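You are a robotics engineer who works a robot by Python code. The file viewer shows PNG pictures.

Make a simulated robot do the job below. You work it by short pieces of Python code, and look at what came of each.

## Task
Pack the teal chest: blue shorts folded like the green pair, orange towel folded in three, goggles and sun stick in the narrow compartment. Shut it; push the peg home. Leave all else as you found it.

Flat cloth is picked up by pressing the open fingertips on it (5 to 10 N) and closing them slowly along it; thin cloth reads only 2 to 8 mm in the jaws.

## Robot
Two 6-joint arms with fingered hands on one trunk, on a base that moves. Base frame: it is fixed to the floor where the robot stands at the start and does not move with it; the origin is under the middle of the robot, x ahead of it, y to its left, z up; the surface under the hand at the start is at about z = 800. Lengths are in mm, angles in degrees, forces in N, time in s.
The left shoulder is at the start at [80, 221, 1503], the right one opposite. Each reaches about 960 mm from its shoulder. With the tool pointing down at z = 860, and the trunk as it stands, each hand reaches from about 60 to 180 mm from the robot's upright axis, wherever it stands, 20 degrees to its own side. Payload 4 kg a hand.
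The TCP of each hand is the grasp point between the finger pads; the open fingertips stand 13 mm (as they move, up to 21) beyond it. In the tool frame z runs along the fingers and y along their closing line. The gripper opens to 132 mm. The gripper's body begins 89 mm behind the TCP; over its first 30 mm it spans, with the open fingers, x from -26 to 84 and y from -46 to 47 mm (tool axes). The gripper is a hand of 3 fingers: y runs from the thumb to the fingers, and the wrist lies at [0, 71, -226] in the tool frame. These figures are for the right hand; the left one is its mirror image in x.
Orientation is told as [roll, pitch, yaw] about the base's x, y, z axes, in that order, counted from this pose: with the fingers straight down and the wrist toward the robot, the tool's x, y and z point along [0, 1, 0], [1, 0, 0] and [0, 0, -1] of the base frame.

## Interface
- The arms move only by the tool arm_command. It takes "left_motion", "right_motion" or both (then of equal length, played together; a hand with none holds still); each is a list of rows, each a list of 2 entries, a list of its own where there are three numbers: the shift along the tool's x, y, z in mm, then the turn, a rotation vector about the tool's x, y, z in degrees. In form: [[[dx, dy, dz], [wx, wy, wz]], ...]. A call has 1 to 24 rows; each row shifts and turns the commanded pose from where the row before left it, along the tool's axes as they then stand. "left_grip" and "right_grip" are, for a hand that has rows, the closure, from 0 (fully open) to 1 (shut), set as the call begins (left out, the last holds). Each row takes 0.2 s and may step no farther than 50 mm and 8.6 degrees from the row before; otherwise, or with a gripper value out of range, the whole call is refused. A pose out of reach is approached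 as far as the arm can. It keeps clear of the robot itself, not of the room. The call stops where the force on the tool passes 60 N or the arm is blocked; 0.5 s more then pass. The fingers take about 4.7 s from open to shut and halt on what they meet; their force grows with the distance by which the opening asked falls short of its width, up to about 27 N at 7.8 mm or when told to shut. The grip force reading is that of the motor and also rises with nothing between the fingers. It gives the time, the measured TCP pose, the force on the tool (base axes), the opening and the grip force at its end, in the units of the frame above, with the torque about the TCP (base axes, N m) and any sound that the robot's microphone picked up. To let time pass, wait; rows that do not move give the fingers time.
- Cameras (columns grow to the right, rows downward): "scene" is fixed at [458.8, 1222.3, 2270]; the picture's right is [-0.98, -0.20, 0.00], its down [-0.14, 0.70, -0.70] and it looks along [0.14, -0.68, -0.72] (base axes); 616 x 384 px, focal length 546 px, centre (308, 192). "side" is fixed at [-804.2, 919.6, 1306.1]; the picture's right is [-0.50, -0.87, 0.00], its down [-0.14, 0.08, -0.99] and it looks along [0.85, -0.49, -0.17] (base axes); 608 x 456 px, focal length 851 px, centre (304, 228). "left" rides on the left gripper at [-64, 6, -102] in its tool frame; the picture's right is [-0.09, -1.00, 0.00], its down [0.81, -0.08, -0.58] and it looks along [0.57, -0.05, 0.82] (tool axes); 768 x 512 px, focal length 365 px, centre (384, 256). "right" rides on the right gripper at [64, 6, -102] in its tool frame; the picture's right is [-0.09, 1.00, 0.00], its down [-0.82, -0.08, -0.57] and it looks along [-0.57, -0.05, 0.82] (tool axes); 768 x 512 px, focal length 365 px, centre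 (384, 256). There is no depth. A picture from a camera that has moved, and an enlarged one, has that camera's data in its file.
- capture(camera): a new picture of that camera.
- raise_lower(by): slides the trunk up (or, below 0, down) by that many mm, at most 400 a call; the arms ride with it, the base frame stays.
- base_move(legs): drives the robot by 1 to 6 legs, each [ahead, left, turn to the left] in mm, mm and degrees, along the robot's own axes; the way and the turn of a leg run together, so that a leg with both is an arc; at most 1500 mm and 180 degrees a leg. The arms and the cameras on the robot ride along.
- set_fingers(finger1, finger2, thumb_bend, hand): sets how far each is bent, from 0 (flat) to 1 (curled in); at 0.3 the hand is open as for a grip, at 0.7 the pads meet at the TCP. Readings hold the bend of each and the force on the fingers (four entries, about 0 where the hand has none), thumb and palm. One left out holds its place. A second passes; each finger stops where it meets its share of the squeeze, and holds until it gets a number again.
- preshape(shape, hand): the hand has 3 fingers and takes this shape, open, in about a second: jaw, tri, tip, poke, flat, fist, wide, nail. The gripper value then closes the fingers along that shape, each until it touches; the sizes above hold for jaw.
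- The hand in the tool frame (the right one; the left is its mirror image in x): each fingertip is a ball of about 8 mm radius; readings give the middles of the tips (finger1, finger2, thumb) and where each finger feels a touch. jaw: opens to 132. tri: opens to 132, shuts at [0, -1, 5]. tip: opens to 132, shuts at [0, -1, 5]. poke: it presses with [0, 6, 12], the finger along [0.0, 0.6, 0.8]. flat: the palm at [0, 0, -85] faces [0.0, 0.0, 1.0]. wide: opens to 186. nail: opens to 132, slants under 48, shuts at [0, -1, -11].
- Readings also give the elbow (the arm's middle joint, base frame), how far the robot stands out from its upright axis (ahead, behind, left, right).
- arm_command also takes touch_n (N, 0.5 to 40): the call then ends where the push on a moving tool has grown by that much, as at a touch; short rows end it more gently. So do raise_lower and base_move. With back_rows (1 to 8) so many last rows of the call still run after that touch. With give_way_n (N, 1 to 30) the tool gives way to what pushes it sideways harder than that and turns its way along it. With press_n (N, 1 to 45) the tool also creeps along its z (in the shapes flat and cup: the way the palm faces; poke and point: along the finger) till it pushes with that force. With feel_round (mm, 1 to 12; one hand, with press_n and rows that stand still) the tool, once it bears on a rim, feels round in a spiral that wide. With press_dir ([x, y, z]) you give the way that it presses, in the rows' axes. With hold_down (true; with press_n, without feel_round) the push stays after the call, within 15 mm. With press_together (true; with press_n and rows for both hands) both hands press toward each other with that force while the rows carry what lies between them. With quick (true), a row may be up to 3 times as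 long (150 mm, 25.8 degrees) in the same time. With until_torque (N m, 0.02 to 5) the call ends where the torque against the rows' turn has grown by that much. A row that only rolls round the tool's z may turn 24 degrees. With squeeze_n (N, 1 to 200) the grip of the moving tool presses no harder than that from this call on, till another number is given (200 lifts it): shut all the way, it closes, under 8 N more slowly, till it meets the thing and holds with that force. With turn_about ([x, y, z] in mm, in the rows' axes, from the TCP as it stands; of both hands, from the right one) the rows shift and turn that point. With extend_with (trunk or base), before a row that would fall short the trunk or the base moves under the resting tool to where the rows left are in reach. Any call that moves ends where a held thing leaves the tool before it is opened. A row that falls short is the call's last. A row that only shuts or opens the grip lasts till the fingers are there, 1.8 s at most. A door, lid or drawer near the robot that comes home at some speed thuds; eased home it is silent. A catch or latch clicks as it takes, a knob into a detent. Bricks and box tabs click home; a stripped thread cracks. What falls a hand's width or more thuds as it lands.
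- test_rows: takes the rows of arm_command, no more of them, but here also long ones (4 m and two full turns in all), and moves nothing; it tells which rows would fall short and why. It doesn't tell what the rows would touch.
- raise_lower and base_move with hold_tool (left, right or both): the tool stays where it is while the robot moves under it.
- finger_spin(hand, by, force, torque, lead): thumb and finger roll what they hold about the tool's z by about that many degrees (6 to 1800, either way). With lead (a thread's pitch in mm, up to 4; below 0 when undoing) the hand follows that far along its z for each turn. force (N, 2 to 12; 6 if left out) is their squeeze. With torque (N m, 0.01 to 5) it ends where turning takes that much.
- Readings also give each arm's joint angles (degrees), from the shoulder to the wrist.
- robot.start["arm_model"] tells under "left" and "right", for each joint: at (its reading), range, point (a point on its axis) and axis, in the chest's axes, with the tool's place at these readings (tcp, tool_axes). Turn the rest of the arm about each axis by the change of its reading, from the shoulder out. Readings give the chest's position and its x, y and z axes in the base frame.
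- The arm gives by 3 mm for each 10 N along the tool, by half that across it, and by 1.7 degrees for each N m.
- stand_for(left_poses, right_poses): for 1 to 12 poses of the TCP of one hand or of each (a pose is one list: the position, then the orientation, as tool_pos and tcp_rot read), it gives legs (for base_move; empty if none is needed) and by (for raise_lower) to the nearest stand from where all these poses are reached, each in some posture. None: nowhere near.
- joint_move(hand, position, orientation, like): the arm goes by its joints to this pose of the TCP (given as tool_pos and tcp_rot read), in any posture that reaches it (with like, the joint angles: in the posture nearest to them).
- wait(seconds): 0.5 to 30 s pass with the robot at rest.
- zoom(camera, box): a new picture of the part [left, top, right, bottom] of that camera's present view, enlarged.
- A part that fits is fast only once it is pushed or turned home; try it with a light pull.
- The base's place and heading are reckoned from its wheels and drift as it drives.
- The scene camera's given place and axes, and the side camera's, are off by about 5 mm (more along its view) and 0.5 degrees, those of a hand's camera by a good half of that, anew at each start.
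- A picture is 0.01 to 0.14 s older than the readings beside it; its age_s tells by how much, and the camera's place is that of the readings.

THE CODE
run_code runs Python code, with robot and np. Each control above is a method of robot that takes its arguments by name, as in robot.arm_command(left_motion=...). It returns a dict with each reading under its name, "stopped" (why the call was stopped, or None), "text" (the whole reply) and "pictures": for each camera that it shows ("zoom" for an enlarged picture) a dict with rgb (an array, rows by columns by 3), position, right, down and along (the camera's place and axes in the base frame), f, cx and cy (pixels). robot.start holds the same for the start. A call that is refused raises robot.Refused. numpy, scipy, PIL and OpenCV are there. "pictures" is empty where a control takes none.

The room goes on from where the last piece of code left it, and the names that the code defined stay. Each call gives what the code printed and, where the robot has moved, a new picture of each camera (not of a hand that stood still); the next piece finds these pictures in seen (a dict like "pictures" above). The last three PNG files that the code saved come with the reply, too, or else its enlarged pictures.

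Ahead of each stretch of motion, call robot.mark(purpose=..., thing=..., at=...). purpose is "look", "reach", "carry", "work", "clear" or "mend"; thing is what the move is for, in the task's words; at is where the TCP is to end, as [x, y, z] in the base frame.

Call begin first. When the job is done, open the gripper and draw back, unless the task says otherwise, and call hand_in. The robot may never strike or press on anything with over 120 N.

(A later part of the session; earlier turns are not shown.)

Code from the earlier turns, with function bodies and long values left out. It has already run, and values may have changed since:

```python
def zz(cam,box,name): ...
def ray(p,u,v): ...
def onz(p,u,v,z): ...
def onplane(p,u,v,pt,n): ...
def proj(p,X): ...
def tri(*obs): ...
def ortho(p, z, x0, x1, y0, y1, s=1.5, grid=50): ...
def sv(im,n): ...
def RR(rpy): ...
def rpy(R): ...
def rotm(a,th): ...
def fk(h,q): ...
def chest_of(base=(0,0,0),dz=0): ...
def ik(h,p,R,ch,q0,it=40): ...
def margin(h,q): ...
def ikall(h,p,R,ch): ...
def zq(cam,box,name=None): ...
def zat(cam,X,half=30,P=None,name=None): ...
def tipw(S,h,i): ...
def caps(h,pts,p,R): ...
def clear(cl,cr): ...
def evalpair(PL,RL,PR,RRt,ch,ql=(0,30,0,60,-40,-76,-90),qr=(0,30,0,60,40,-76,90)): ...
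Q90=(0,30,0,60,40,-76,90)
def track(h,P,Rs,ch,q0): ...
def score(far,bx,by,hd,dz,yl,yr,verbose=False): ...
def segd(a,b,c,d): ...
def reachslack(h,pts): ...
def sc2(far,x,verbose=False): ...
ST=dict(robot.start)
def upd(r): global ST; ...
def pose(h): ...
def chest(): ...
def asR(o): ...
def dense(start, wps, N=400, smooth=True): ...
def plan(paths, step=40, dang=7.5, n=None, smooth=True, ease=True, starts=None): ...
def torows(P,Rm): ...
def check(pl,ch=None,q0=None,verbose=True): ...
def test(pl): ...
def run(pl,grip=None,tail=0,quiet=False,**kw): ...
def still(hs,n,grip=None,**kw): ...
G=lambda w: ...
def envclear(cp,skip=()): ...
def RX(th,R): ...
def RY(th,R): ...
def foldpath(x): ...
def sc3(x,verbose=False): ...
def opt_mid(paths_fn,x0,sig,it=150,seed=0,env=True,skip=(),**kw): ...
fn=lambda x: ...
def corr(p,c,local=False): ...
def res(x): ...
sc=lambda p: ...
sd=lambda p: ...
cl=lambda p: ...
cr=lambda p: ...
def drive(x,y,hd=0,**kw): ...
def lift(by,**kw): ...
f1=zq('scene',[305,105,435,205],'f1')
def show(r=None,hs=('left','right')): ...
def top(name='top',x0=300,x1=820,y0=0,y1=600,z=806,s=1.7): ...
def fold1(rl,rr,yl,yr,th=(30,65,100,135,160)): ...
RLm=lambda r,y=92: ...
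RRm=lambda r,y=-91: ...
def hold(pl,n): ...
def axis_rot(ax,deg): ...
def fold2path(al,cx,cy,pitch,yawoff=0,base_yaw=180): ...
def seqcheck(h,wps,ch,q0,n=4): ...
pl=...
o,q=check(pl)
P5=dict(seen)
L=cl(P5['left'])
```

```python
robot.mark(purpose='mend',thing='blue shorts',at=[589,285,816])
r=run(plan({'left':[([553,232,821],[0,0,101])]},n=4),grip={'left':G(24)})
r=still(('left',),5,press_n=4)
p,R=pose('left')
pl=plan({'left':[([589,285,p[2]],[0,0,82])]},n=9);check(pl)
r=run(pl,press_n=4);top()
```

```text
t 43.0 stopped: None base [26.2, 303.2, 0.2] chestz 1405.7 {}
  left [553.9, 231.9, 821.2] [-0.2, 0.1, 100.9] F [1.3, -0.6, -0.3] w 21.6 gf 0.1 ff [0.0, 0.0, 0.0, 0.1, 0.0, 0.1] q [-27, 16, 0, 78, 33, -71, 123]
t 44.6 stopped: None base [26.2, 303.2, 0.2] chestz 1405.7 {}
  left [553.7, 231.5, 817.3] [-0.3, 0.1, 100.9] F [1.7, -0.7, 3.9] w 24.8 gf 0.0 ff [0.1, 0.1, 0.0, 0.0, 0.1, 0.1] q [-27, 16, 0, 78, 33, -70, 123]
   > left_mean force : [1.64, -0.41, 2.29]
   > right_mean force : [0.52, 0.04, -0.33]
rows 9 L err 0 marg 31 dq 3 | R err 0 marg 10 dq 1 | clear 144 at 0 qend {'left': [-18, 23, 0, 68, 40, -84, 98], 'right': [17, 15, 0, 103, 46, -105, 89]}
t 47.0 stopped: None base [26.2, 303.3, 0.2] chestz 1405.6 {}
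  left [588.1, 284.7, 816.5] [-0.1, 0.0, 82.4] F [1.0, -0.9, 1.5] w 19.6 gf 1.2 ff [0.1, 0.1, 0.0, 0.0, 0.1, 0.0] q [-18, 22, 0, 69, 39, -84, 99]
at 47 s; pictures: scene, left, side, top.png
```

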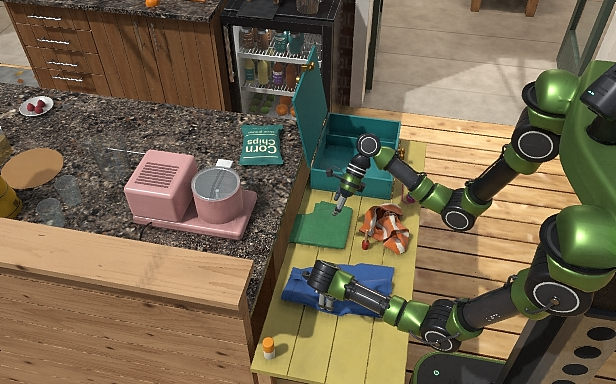

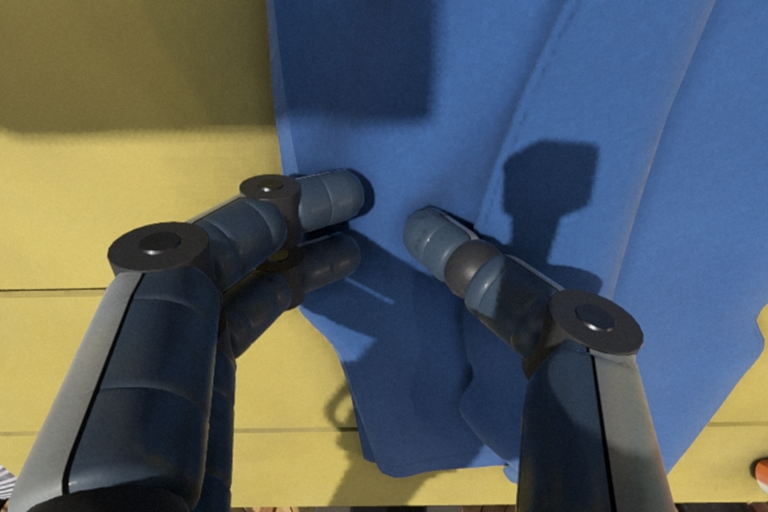

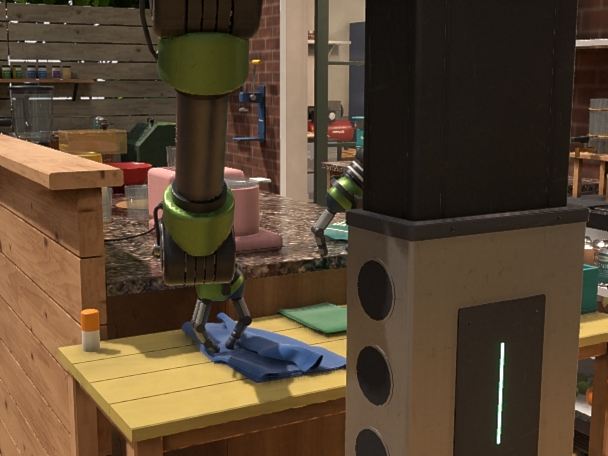

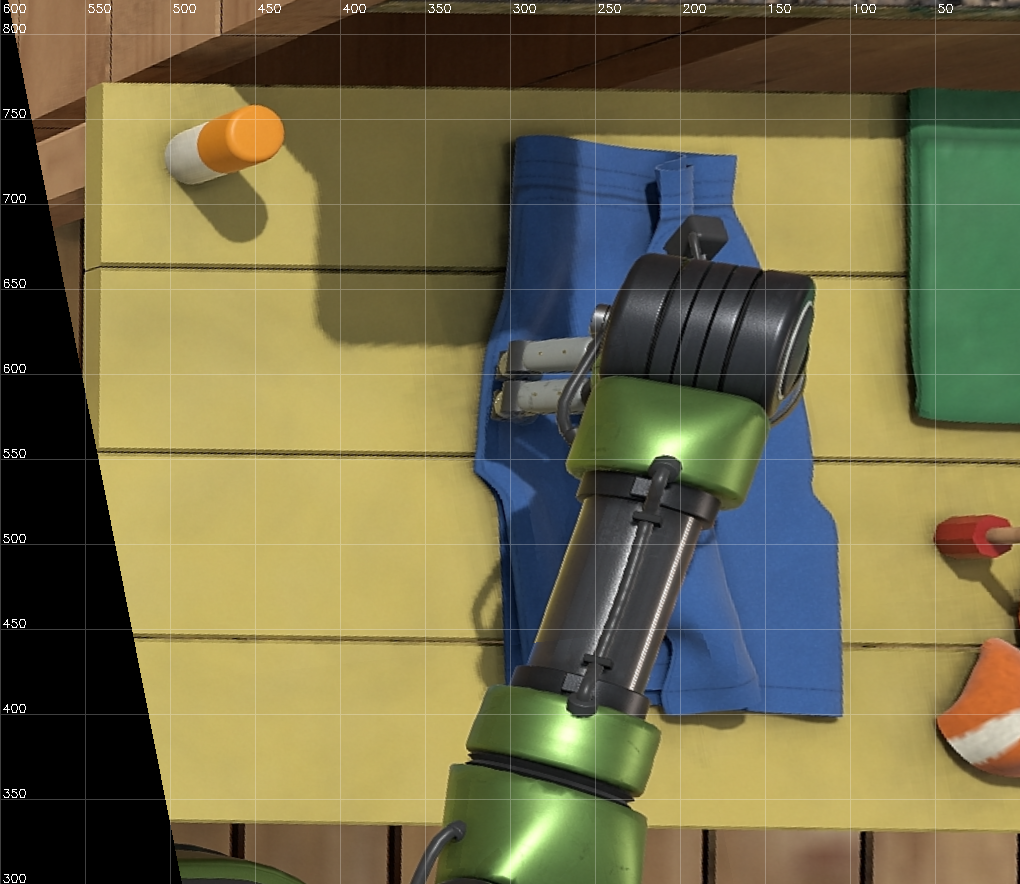

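```python
L=cl(seen['left'])
print([onz(L,*uv,818)[:2].round() for uv in((565,5),(520,100),(485,195),(462,310),(470,375),(460,408),(510,462))],[onz(L,*uv,818)[:2].round() for uv in((712,5),(650,170),(620,280))])
def tcp_for(pt,R,off): return np.array(pt,float)-R@np.array(off,float)
Rf=RX(-25,RR([0,0,88]));off=[0,48,5]
pl=plan({'left':[([580,280,836],RX(-6,RR([0,0,83]))),(tcp_for([553,276,826],Rf,off),Rf)]},step=15,dang=5);check(pl)
robot.mark(purpose='mend',thing='blue shorts',at=pl['left'][0][-1].round().tolist())
a=run({'left':(pl['left'][0][:3],pl['left'][1][:3])},quiet=True)
r=run({'left':(pl['left'][0][2:],pl['left'][1][2:])},grip={'left':G(80)},tail=3)
print([tipw(ST,'left',i) for i in range(3)])
k3=zq('side',[170,310,350,400],'k3')
```

```text
[array([649., 240.]), array([629., 247.]), array([602., 253.]), array([554., 256.]), array([514., 249.]), array([488., 251.]), array([433., 218.])] [array([648., 207.]), array([608., 206.]), array([566., 200.])]
rows 6 L err 0 marg 30 dq 5 | R err 0 marg 10 dq 1 | clear 184 at 6 qend {'left': [-15, 14, 0, 78, 64, -78, 97], 'right': [17, 15, 0, 103, 46, -105, 89]}
t 49.5 stopped: None base [26.2, 303.2, 0.2] chestz 1405.6 {}
  left [551.8, 236.0, 850.0] [-0.8, 24.8, 87.7] F [2.5, 0.1, -1.4] w 79.0 gf 0.1 ff [0.0, 0.0, 0.0, 0.0, 0.0, 0.0] q [-16, 13, 0, 79, 64, -78, 97]
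   > left_mean force : [2.54, -0.2, -1.52]
   > right_mean force : [0.41, -0.11, -0.17]
[array([565.83, 277.28, 825.58]), array([541.5 , 277.01, 826.22]), array([549.6 , 189.88, 867.14])]
at 50 s; pictures: scene, left, side, k3.png
```

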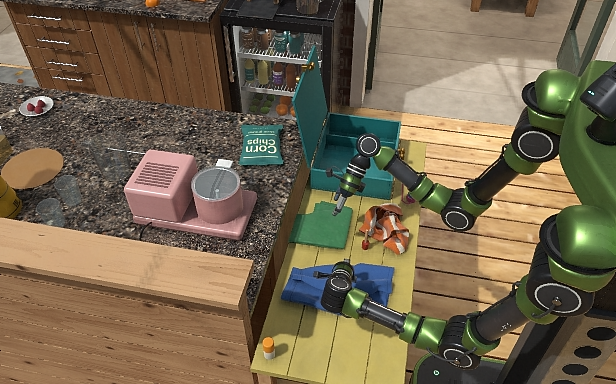

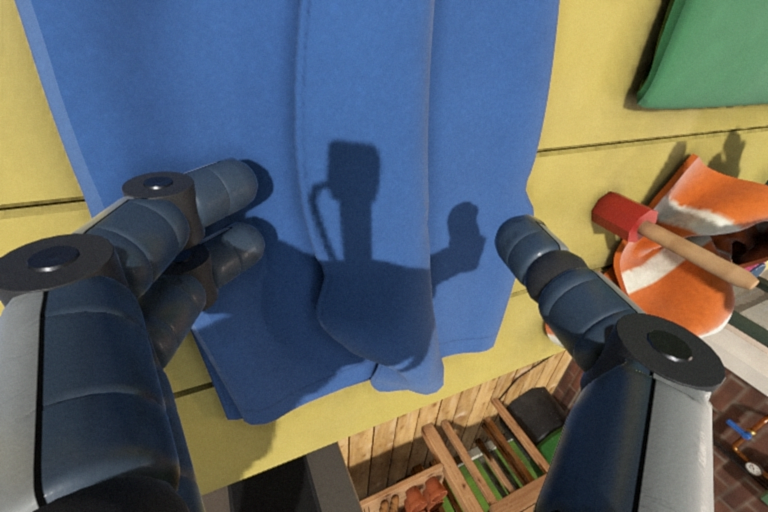

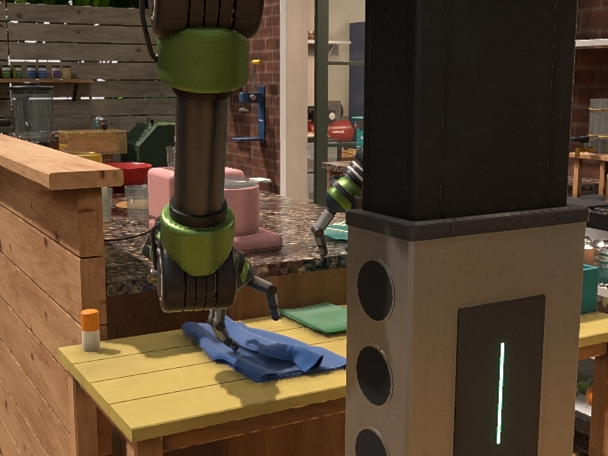

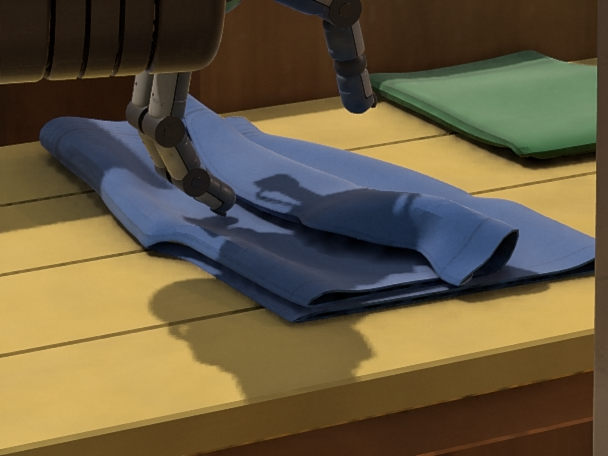

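```python
L=cl(seen['left'])
def curve_tri(pA,uv,pB,poly):
    # point uv in A lies on polyline poly in B
    o,d=ray(pA,*uv);ts=np.linspace(30,2500,8000);X=o+ts[:,None]*d;X=X[(X[:,2]>795)&(X[:,2]<1300)];m=proj(pB,X)
    poly=np.array(poly,float);pp=np.concatenate([np.linspace(poly[i],poly[i+1],40) for i in range(len(poly)-1)])
    D=np.linalg.norm(m[:,None]-pp[None],axis=2).min(1);i=D.argmin();return X[i].round(1),round(D[i],1)
edgeL=[(303,5),(296,80),(300,180),(315,255),(323,275),(317,315),(340,345),(378,365)]
for uv in ((240,203),(270,216),(300,227),(350,238),(410,251)): print(curve_tri(sd(k3),uv,L,edgeL))
```

```text
(array([560.9, 254.6, 815.7]), np.float64(0.3))
(array([529.9, 251.9, 816.6]), np.float64(0.5))
(array([492.7, 252.8, 821.2]), np.float64(0.3))
(array([463.8, 238.4, 821. ]), np.float64(0.2))
(array([436.6, 217.8, 818.4]), np.float64(0.3))
at 50 s; pictures: none, as the robot has not moved
```

```python
Rf2=RX(-30,RR([0,0,90]))
pts=[([530,268,814],Rf),([527,238,814],Rf),([527,218,830],Rf),([527,192,846],Rf2),([527,155,856],Rf2)]
pl=plan({'left':[(tcp_for(p,R,off),R) for p,R in pts]},step=10,dang=4);check(pl)
robot.mark(purpose='mend',thing='blue shorts',at=pl['left'][0][-1].round().tolist())
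r=run(pl)
k3=zq('side',[170,310,350,400],'k3');top()
```

```text
rows 16 L err 0 marg 37 dq 2 | R err 0 marg 10 dq 1 | clear 83 at 16 qend {'left': [-28, 16, 0, 78, 66, -65, 105], 'right': [17, 15, 0, 103, 46, -105, 89]}
t 53.2 stopped: None base [26.2, 303.2, 0.2] chestz 1405.6 {}
  left [526.6, 115.2, 884.2] [0.1, 30.1, 90.0] F [2.7, 0.1, -1.7] w 79.2 gf 0.1 ff [0.1, 0.0, 0.0, 0.1, 0.0, 0.1] q [-29, 16, 0, 79, 66, -65, 105]
at 53 s; pictures: scene, left, side, k3.png, top.png
```

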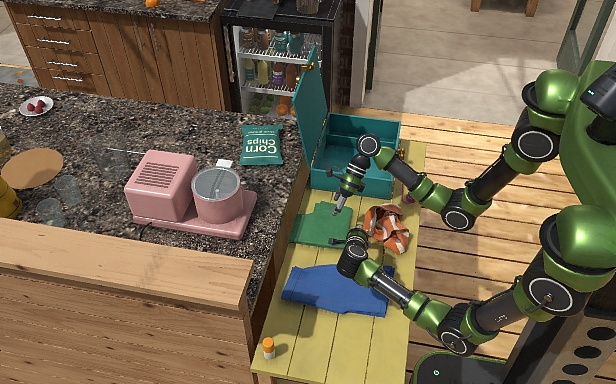

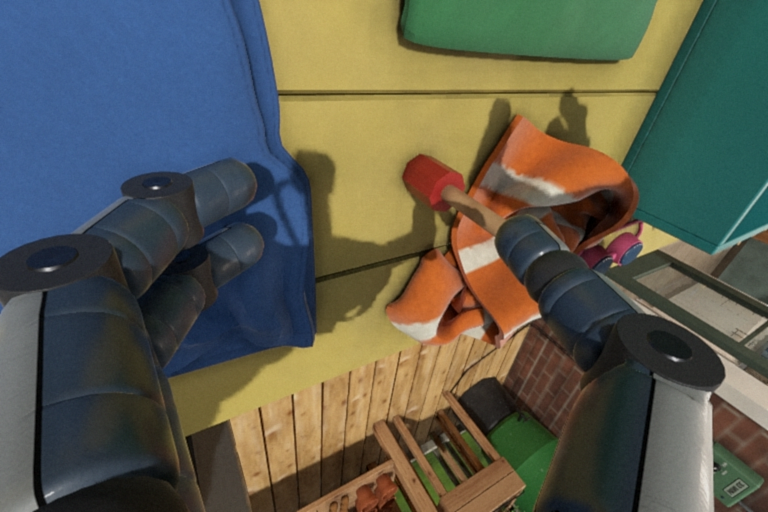

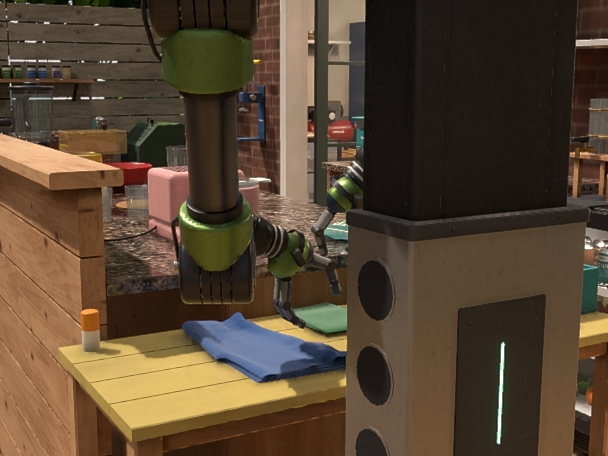

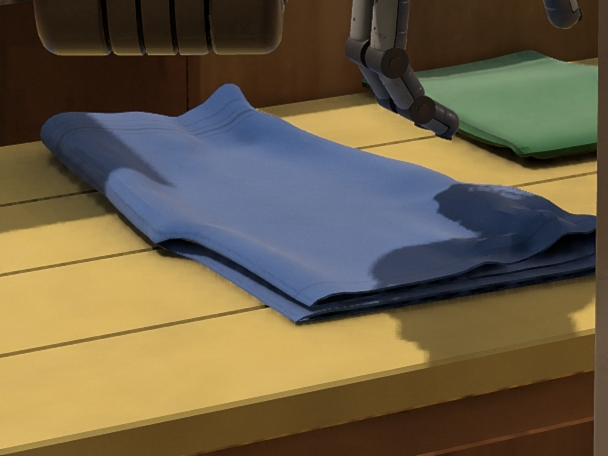

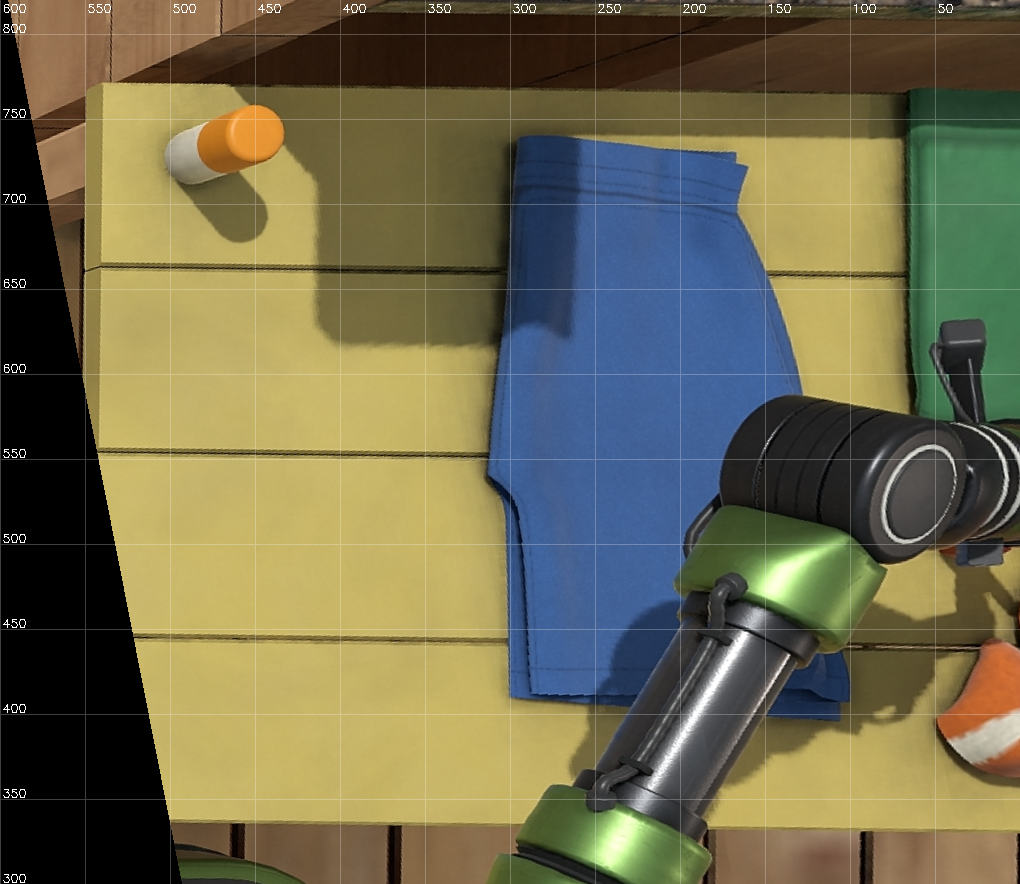

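```python
for nm,uv in dict(fl=(393,288),fr=(429,64),br=(146,28),bl=(83,243),in_fl=(386,283),in_bl=(91,246),in_br=(153,35),in_fr=(420,68)).items(): print(nm,onz(sc(f1),*uv,901).round())
print('divider',onz(sc(f1),140,113,861).round(),onz(sc(f1),407,145,861).round(),'floor',onz(sc(f1),138,150,808).round(),onz(sc(f1),400,184,808).round())
def pair_wps(C,half,al=0,roll=0,pitch=0):
    n=np.array([-np.sin(np.radians(al)),np.cos(np.radians(al)),0]);e=np.array([n[1],-n[0],0])
    C=np.array(C,float)
    return (C+n*half,axis_rot(n,-pitch)@axis_rot(e,-roll)@RR([0,0,90+al])),(C-n*half,axis_rot(n,-pitch)@axis_rot(e,roll)@RR([0,0,-90+al]))
for by in (0,-60,-120,-180):
  for dz in (-97,-40,0):
    ws=[pair_wps([455,205,818],80,-4),pair_wps([455,205,818],64,-4),pair_wps([480,180,985],66,-4,5,15),pair_wps([595,-335,985],66,0,5,15),pair_wps([595,-335,830],66,0,3,0)]
    o=evalpair([w[0][0] for w in ws],[w[0][1] for w in ws],[w[1][0] for w in ws],[w[1][1] for w in ws],chest_of((26,by,0),dz),ql=Q90,qr=Q90)
    f2=seqcheck('left',fold2path(-4.5,545,305,30),chest_of((26,by,0),dz),(0,30,0,60,20,-50,150))
    print(by,dz,'errL',o[:,0].round(),'errR',o[:,1].round(),'mL',o[:,2],'mR',o[:,3],'cl',o[:,4],'fold2 err %.0f marg %.0f'%(f2[:,0].max(),f2[:,1].min()))
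```

```text
fl [ 444. -210.  901.]
fr [ 437. -553.  901.]
br [ 738. -558.  901.]
bl [ 740. -215.  901.]
in_fl [ 451. -215.  901.]
in_bl [ 732. -212.  901.]
in_br [ 729. -547.  901.]
in_fr [ 446. -544.  901.]
divider [ 728. -464.  861.] [ 448. -466.  861.] floor [ 729. -467.  808.] [ 450. -465.  808.]
0 -97 errL [ 0.  0. 22.  0.  5.] errR [ 0.  0.  0. 27.  0.] mL [ 3.  4.  0. 46.  2.] mR [42. 41. 31.  0.  7.] cl [64. 32. 55. 55. 48.] fold2 err 4 marg 0
0 -40 errL [ 0.  0.  0.  0. 29.] errR [0. 0. 0. 0. 0.] mL [10. 12.  2. 50.  6.] mR [48. 47. 37.  0. 16.] cl [64. 32. 55. 55. 48.] fold2 err 0 marg 0
0 0 errL [ 0.  0.  0.  0. 53.] errR [0. 0. 0. 0. 0.] mL [16. 17.  6. 46. 15.] mR [53. 52. 42.  4. 15.] cl [64. 32. 55. 55. 48.] fold2 err 0 marg 1
-60 -97 errL [ 8.  3. 54.  0.  0.] errR [ 0.  0.  0. 11.  0.] mL [ 0.  0.  0. 41. 30.] mR [38. 37. 35.  0.  8.] cl [64. 32. 55. 55. 48.] fold2 err 0 marg 7
-60 -40 errL [ 0.  0. 23.  0.  4.] errR [0. 0. 0. 0. 0.] mL [ 6.  7.  0. 48.  1.] mR [44. 43. 39.  3. 17.] cl [64. 32. 55. 55. 48.] fold2 err 0 marg 10
-60 0 errL [  0.   0.   1.   0. 141.] errR [0. 0. 0. 0. 0.] mL [12. 13.  0. 54.  0.] mR [47. 43. 41.  7. 24.] cl [64. 32. 55. 55. 48.] fold2 err 0 marg 12
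-120 -97 errL [25. 22. 80.  0.  0.] errR [0. 0. 0. 0. 0.] mL [ 0.  0.  0. 36. 44.] mR [35. 35. 32.  2. 11.] cl [64. 32. 55. 55. 48.] fold2 err 0 marg 15
-120 -40 errL [ 0.  0. 50.  0.  0.] errR [0. 0. 0. 0. 0.] mL [ 3.  4.  0. 43. 28.] mR [41. 40. 35.  7. 19.] cl [64. 32. 55. 55. 48.] fold2 err 0 marg 19
-120 0 errL [ 0.  0. 28.  0. 13.] errR [0. 0. 0. 0. 0.] mL [10. 10.  0. 48.  0.] mR [32. 25. 37. 11. 25.] cl [64. 32. 55. 55. 48.] fold2 err 0 marg 14
-180 -97 errL [ 34.  33. 101.   0.   0.] errR [0. 0. 0. 0. 0.] mL [ 0.  0.  0. 31. 41.] mR [34. 34. 29.  6. 15.] cl [64. 32. 55. 55. 48.] fold2 err 0 marg 23
-180 -40 errL [ 0.  0. 71.  0.  0.] errR [0. 0. 0. 0. 0.] mL [ 2.  2.  0. 38. 40.] mR [24. 14. 31. 12. 22.] cl [64. 32. 55. 55. 48.] fold2 err 0 marg 25
-180 0 errL [ 0.  0. 48.  0.  0.] errR [  79.   17.  977.  874. 1017.] mL [ 9.  9.  0. 43. 26.] mR [0. 0. 0. 0. 0.] cl [64. 32. 55. 55. 48.] fold2 err 6 marg 0
at 53 s; pictures: none, as the robot has not moved
```

```python
p,R=pose('left');q=ST['left_joint angles']
for by in (303,200,100,0,-70):
    q,e,pts=ik('left',p+[0,0,65],R,chest_of((26,by,0),-32),q);print(by,round(e,1),margin('left',q).__round__(),q.round())
robot.mark(purpose='reach',thing='blue shorts',at=[712,228,817])
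r=lift(65)
r=drive(26,-70,hold_tool='left')
```

```text
303 0.0 50 [-29.  16.   0.  79.  65. -65. 105.]
200 0.0 39 [-17.   9.   0.  88.  68. -76. 103.]
100 0.0 26 [ -4.   6.   0.  91.  70. -89.  99.]
0 0.0 14 [   9.    7.    0.   91.   71. -101.   94.]
-70 0.1 6 [  18.    9.    0.   87.   71. -109.   90.]
t 54.7 stopped: None base [26.2, 303.2, 0.2] chestz 1470.5 {}
  left [526.6, 115.1, 948.5] [0.1, 30.1, 90.0] F [2.8, -0.2, -2.2] w 79.2 gf 0.0 ff [0.0, 0.0, 0.1, 0.0, 0.0, 0.0] q [-29, 16, 0, 79, 66, -65, 105]
  right [610.0, 14.9, 1030.4] [17.9, 1.3, -94.5] F [0.3, -0.5, -0.2] w 45.2 gf 0.1 ff [0.0, 0.0, 0.1, 0.0, 0.0, 0.0] q [17, 14, 0, 104, 46, -105, 89]
t 62.5 stopped: None base [16.0, -70.6, 0.0] chestz 1470.5 {}
  left [524.2, 117.9, 949.2] [0.1, 30.2, 90.0] F [2.9, -0.5, -2.0] w 79.2 gf 0.1 ff [0.0, 0.0, 0.1, 0.0, 0.0, 0.0] q [19, 10, 0, 87, 71, -110, 90]
  right [606.7, -355.7, 1031.0] [18.0, 1.2, -94.4] F [-0.4, 0.0, 0.0] w 45.2 gf 0.0 ff [0.1, 0.1, 0.1, 0.1, 0.0, 0.0] q [17, 14, 0, 104, 46, -105, 89]
at 63 s; pictures: scene, right, left, side
```

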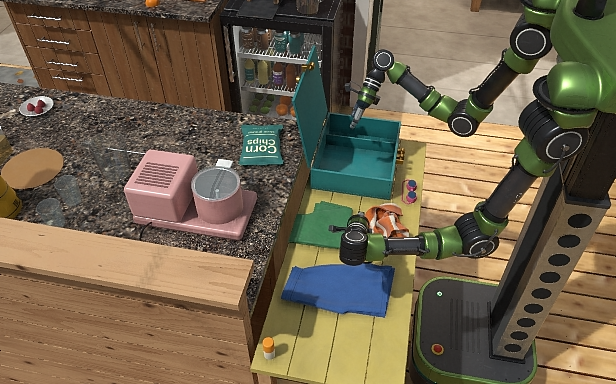

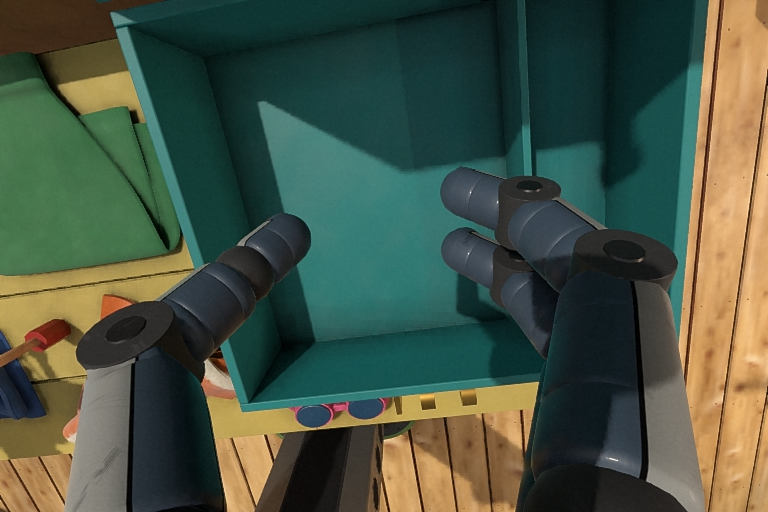

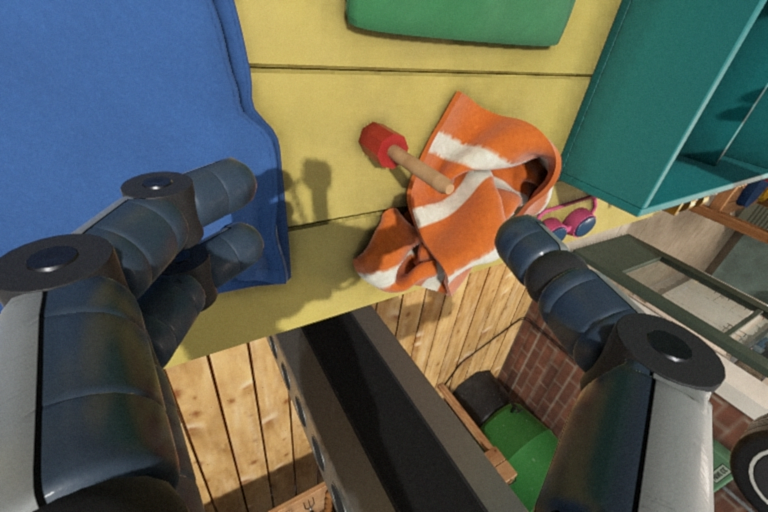

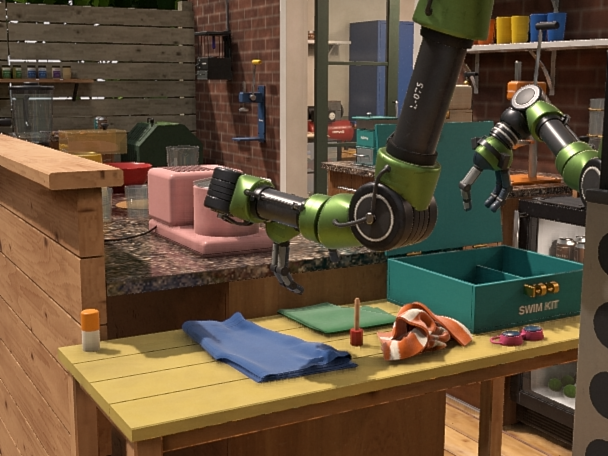

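```python
P6=dict(seen);L=cl(P6['left']);Rr=cr(P6['right'])
print('peg tip',onz(L,450,190,893.3),'true 504.7 35.9')
print('cfl',onz(Rr,241,410,901.2),onz(L,638,216,901.2),'true 443.6 -203.5; cbl',onz(Rr,112,13,901.2),'true 741.6 -207.7')
print('inner floor',onz(Rr,206,58,808),onz(Rr,282,343,808),onz(Rr,494,3,808),'div top',onz(Rr,521,3,861),onz(Rr,527,170,861))
top(y0=-100,y1=500)
m1=zq('side',[505,265,580,345],'m1')
m2=zq('side',[170,300,370,400],'m2')
```

```text
peg tip [502.41  39.   893.3 ] true 504.7 35.9
cfl [ 443.53 -201.85  901.2 ] [ 441.1  -201.45  901.2 ] true 443.6 -203.5; cbl [ 738.53 -207.83  901.2 ] true 741.6 -207.7
inner floor [ 730.15 -215.31  808.  ] [ 450.65 -209.66  808.  ] [ 725.82 -458.39  808.  ] div top [ 708.68 -462.29  861.  ] [ 598.07 -460.3   861.  ]
at 63 s; pictures: top.png, m1.png, m2.png
```

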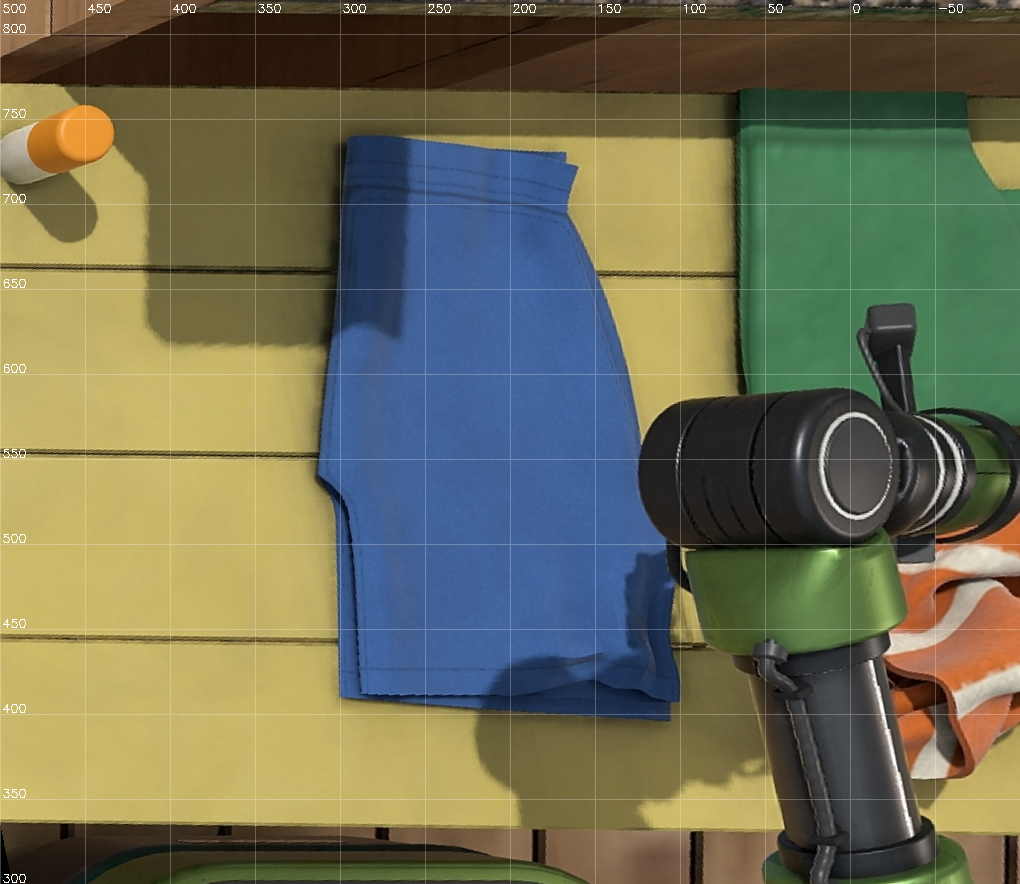

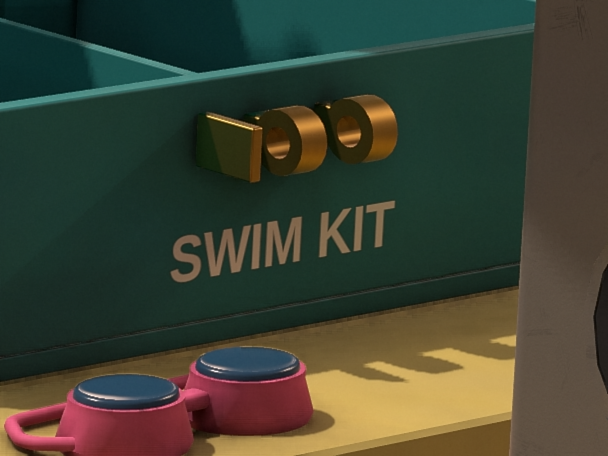

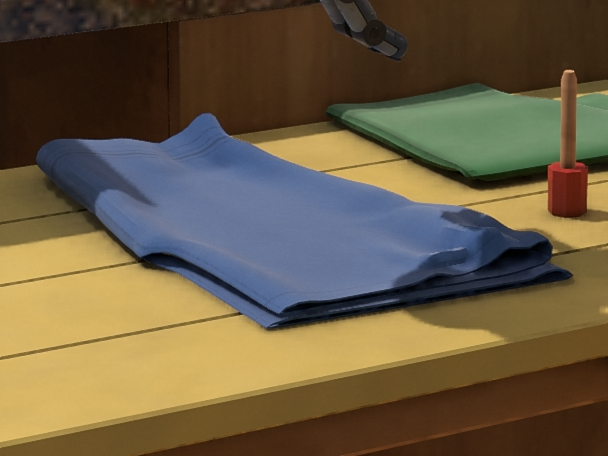

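```python
Rw=RR([0,0,175.5])
pl=plan({'left':[([630,200,915],RX(-12,RR([0,0,135]))),([703,237,850],Rw),([705,237,824],Rw)]});o,q=check(pl)
print(min(envclear(caps('left',ik('left',p,R,chest(),q['left'])[2],p,R)) for p,R in zip(pl['left'][0][-3:],pl['left'][1][-3:])))
robot.mark(purpose='reach',thing='blue shorts',at=[705,237,817])
r=run(pl,grip={'left':G(38)})
r=still(('left',),7,press_n=7)
print([tipw(ST,'left',i) for i in range(3)])
```

```text
rows 13 L err 0 marg 9 dq 9 | R err 0 marg 10 dq 1 | clear 322 at 13 qend {'left': [10, 30, 0, 46, 15, -38, 157], 'right': [17, 15, 0, 103, 46, -105, 89]}
(46, 'counter', 3)
t 65.9 stopped: None base [16.0, -70.5, 0.0] chestz 1470.5 {}
  left [704.6, 237.4, 823.9] [0.0, 0.0, 175.6] F [-0.7, -0.8, 1.5] w 38.4 gf 0.0 ff [0.1, 0.0, 0.0, 0.0, 0.0, 0.0] q [10, 29, 0, 49, 15, -39, 157]
t 67.5 stopped: None base [16.0, -70.5, 0.0] chestz 1470.5 {}
  left [705.2, 237.4, 817.3] [0.0, 0.0, 175.5] F [-0.9, -0.5, 4.8] w 38.4 gf 0.0 ff [0.0, 0.0, 0.0, 0.1, 0.1, 0.0] q [10, 30, 0, 46, 15, -38, 157]
   > left_mean force : [-0.43, -0.78, 2.07]
   > right_mean force : [-0.03, -0.06, 0.02]
[array([679.49, 251.06, 812.3 ]), array([676.71, 227.2 , 812.9 ]), array([733.01, 235.11, 813.6 ])]
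at 68 s; pictures: scene, left, side
```

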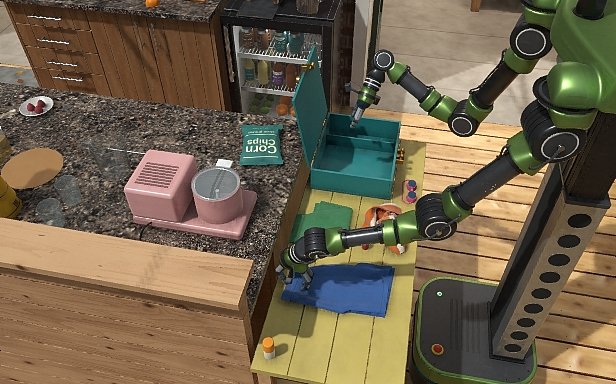

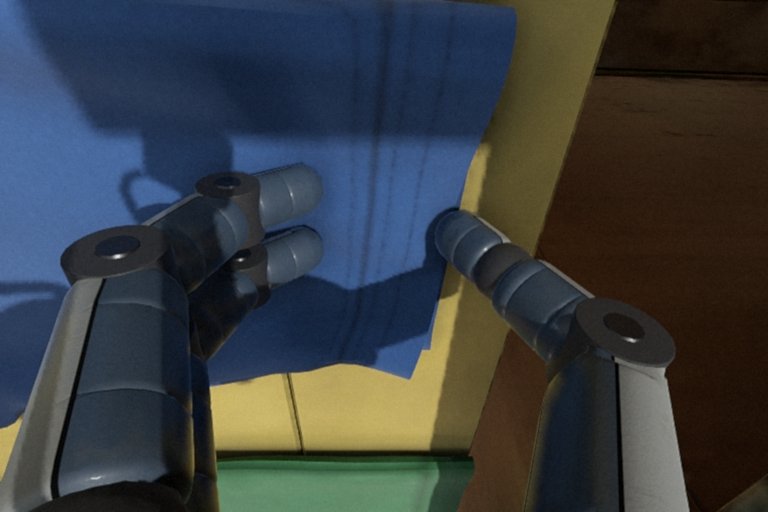

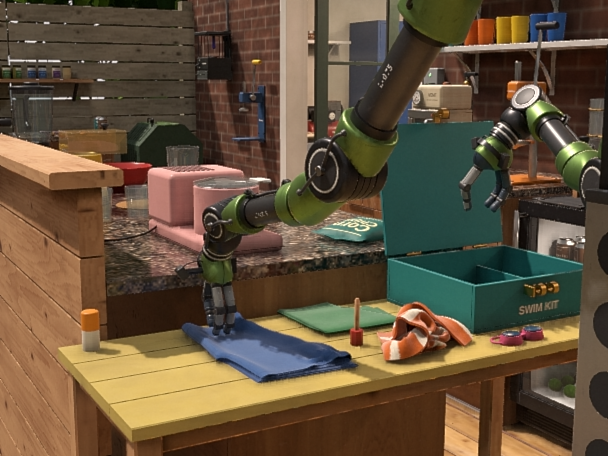

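```python
robot.mark(purpose='work',thing='blue shorts',at=[705,237,816])
r=still(('left',),3,press_n=8)
r=still(('left',),8,grip={'left':1},press_n=8)
print([tipw(ST,'left',i) for i in range(3)])
top(y0=-100,y1=500)
n1=zq('left',[280,0,560,400],'n1')
m2=zq('side',[170,300,290,380],'m2')
```

```text
t 68.3 stopped: None base [16.0, -70.5, 0.0] chestz 1470.5 {}
  left [705.9, 237.3, 817.3] [0.0, -0.1, 175.5] F [-1.3, -0.4, 8.3] w 38.0 gf 0.1 ff [0.0, 0.0, 0.1, 0.1, 0.0, 0.0] q [10, 30, 0, 46, 15, -38, 157]
   > left_mean force : [-1.04, -0.53, 7.03]
   > right_mean force : [-0.04, -0.02, 0.0]
t 71.9 stopped: None base [16.0, -70.5, 0.0] chestz 1470.5 {}
  left [704.8, 237.4, 817.0] [-0.1, -0.1, 175.5] F [-2.7, -0.3, 8.1] w 8.2 gf 27.1 ff [0.0, 0.0, 0.0, 0.0, 0.0, 0.1] q [10, 30, 0, 46, 15, -38, 157]
   > left_mean force : [-2.69, -0.47, 7.36]
   > right_mean force : [-0.07, -0.06, 0.0]
[array([690.67, 250.46, 812.35]), array([691.65, 225.9 , 812.9 ]), array([710.31, 237.37, 813.89])]
at 72 s; pictures: scene, left, side, top.png, n1.png, m2.png
```

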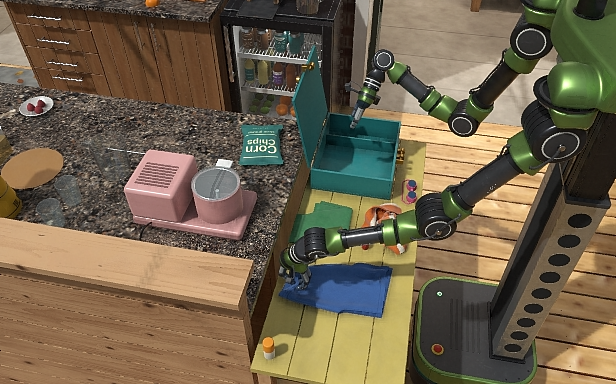

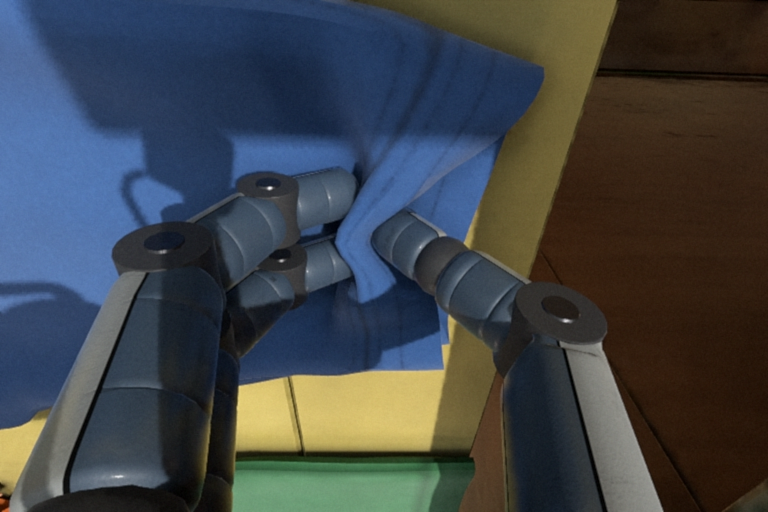

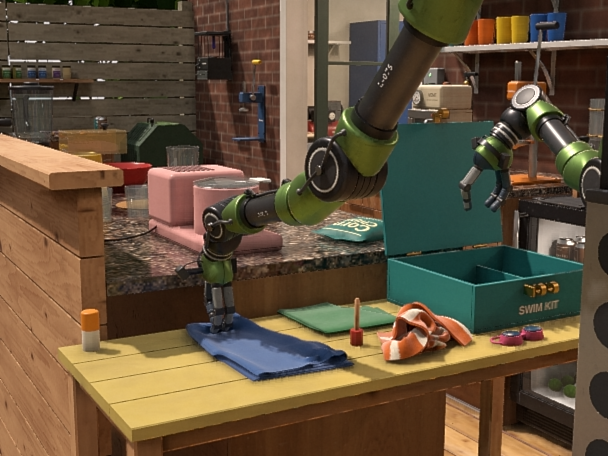

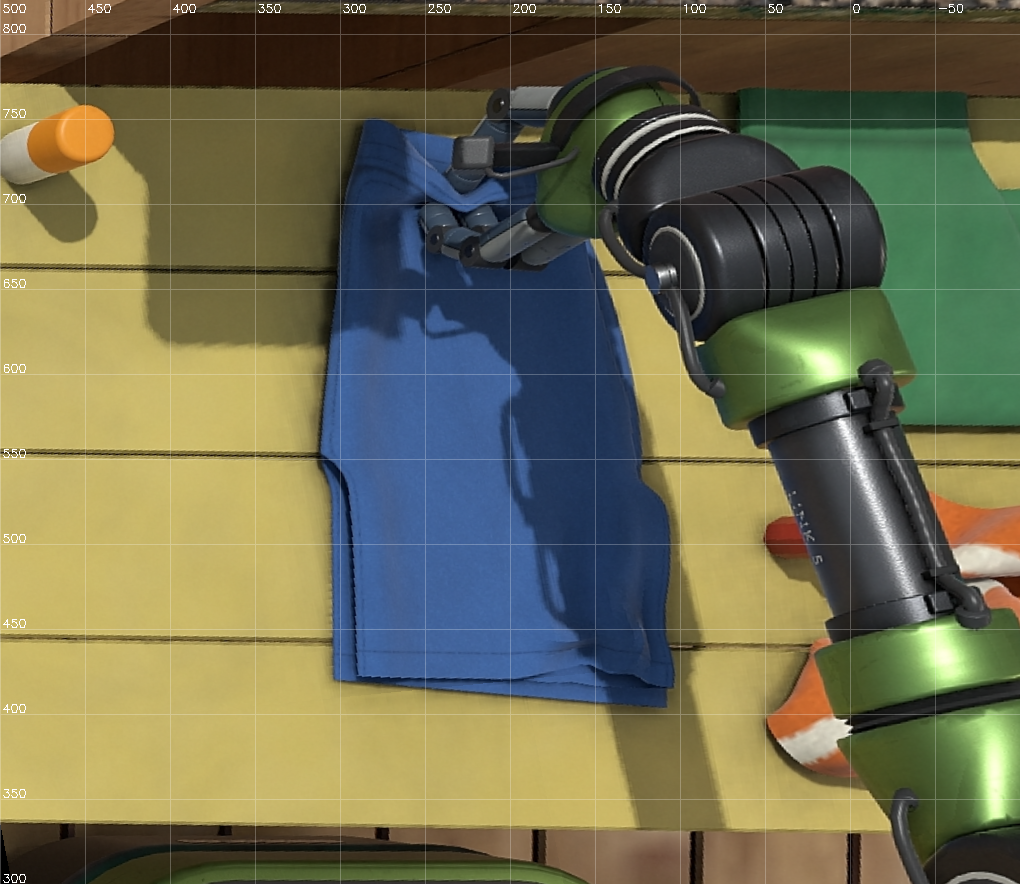

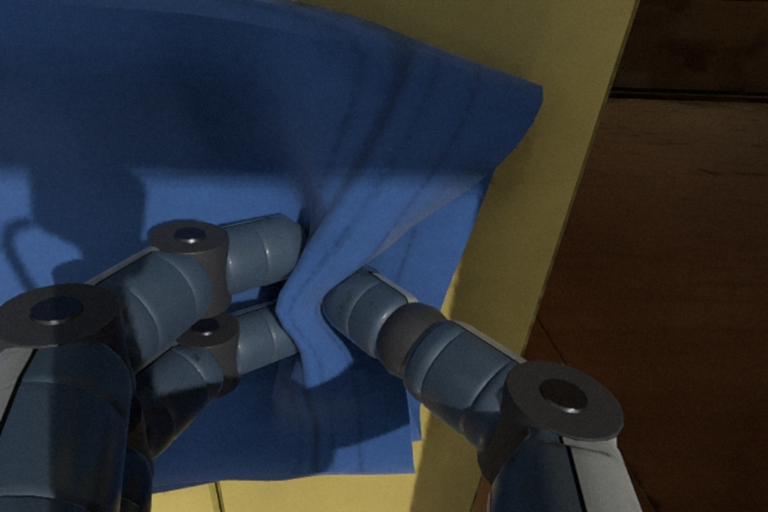

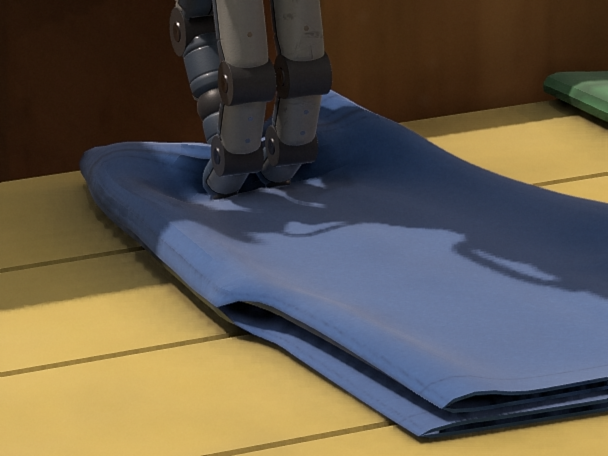

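```python
al=-4.5;e=np.array([np.cos(np.radians(al)),np.sin(np.radians(al)),0]);nn=np.array([-e[1],e[0],0])
p0=np.array([705,237.4,0])
def f2(s,z,pitch): return (p0+e*s+[0,0,z],axis_rot(nn,-pitch)@Rw)
pl=plan({'left':[f2(-12,838,1),f2(-55,875,5)]},step=20);check(pl)
robot.mark(purpose='work',thing='blue shorts',at=[440,258,838])
r=run(pl)
m2=zq('side',[170,280,330,390],'m2');n2=zq('scene',[270,250,350,320],'n2')
```

```text
rows 5 L err 0 marg 14 dq 8 | R err 0 marg 10 dq 1 | clear 322 at 0 qend {'left': [12, 15, 0, 78, 16, -50, 158], 'right': [17, 15, 0, 103, 46, -105, 89]}
t 73.8 stopped: None base [16.0, -70.5, 0.0] chestz 1470.5 {}
  left [649.5, 241.6, 872.1] [0.1, 5.1, 175.5] F [-0.2, -1.0, 0.8] w 8.0 gf 27.0 ff [0.1, 0.1, 0.0, 0.1, 0.1, 0.0] q [12, 14, 0, 79, 16, -50, 158]
at 74 s; pictures: scene, left, side, m2.png, n2.png
```

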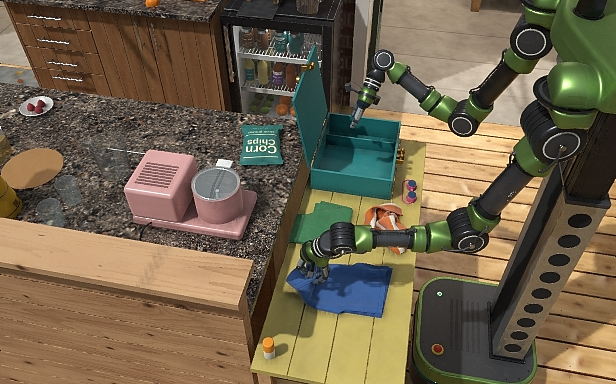

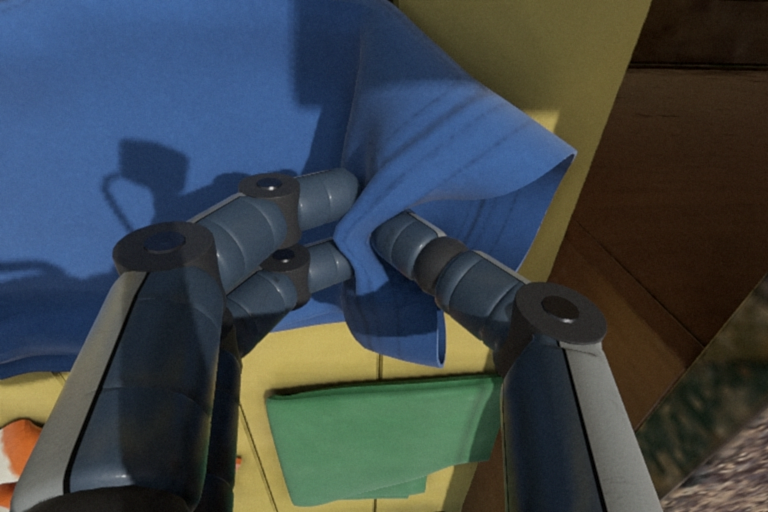

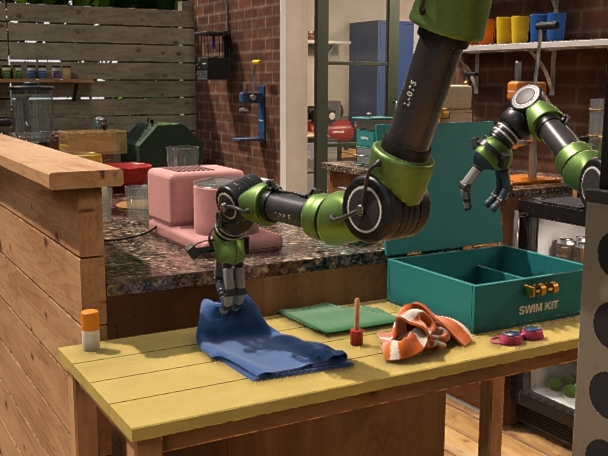

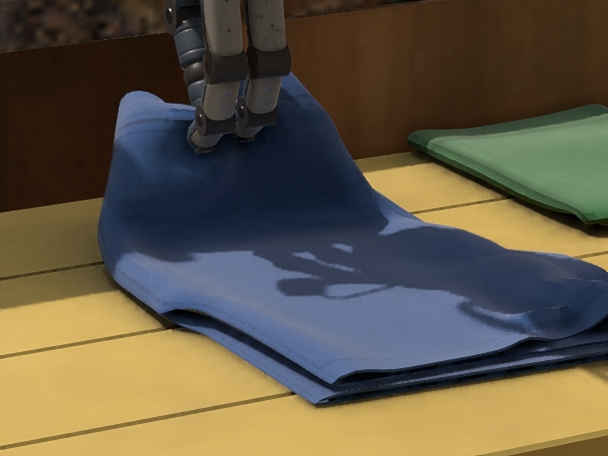

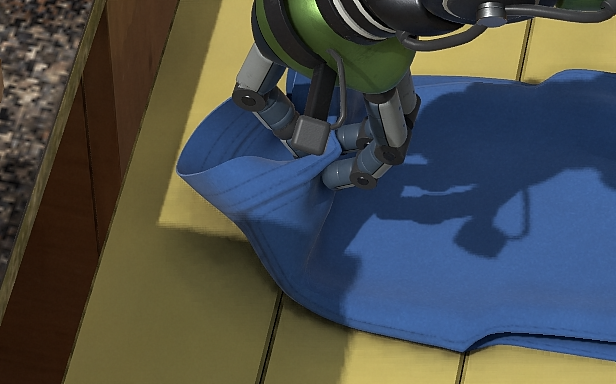

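```python
pl=plan({'left':[f2(-100,912,9),f2(-137,930,14),f2(-180,897,22),f2(-228,850,30)]},step=20,dang=4);check(pl)
r=run(pl)
m2=zq('side',[180,280,360,400],'m2');n2=zq('scene',[300,250,400,325],'n2');top(y0=-100,y1=500)
```

```text
rows 12 L err 0 marg 15 dq 9 | R err 0 marg 10 dq 1 | clear 318 at 12 qend {'left': [30, -20, 0, 100, 69, -35, 102], 'right': [17, 15, 0, 103, 46, -105, 89]}
t 76.8 stopped: None base [16.0, -70.5, 0.0] chestz 1470.5 {}
  left [478.4, 255.3, 849.7] [-0.1, 30.1, 175.5] F [-0.6, -1.5, 1.9] w 7.4 gf 27.0 ff [0.1, 0.0, 0.0, 0.0, 0.1, 0.0] q [30, -20, 0, 100, 69, -35, 102]
at 77 s; pictures: scene, left, side, m2.png, n2.png, top.png
```

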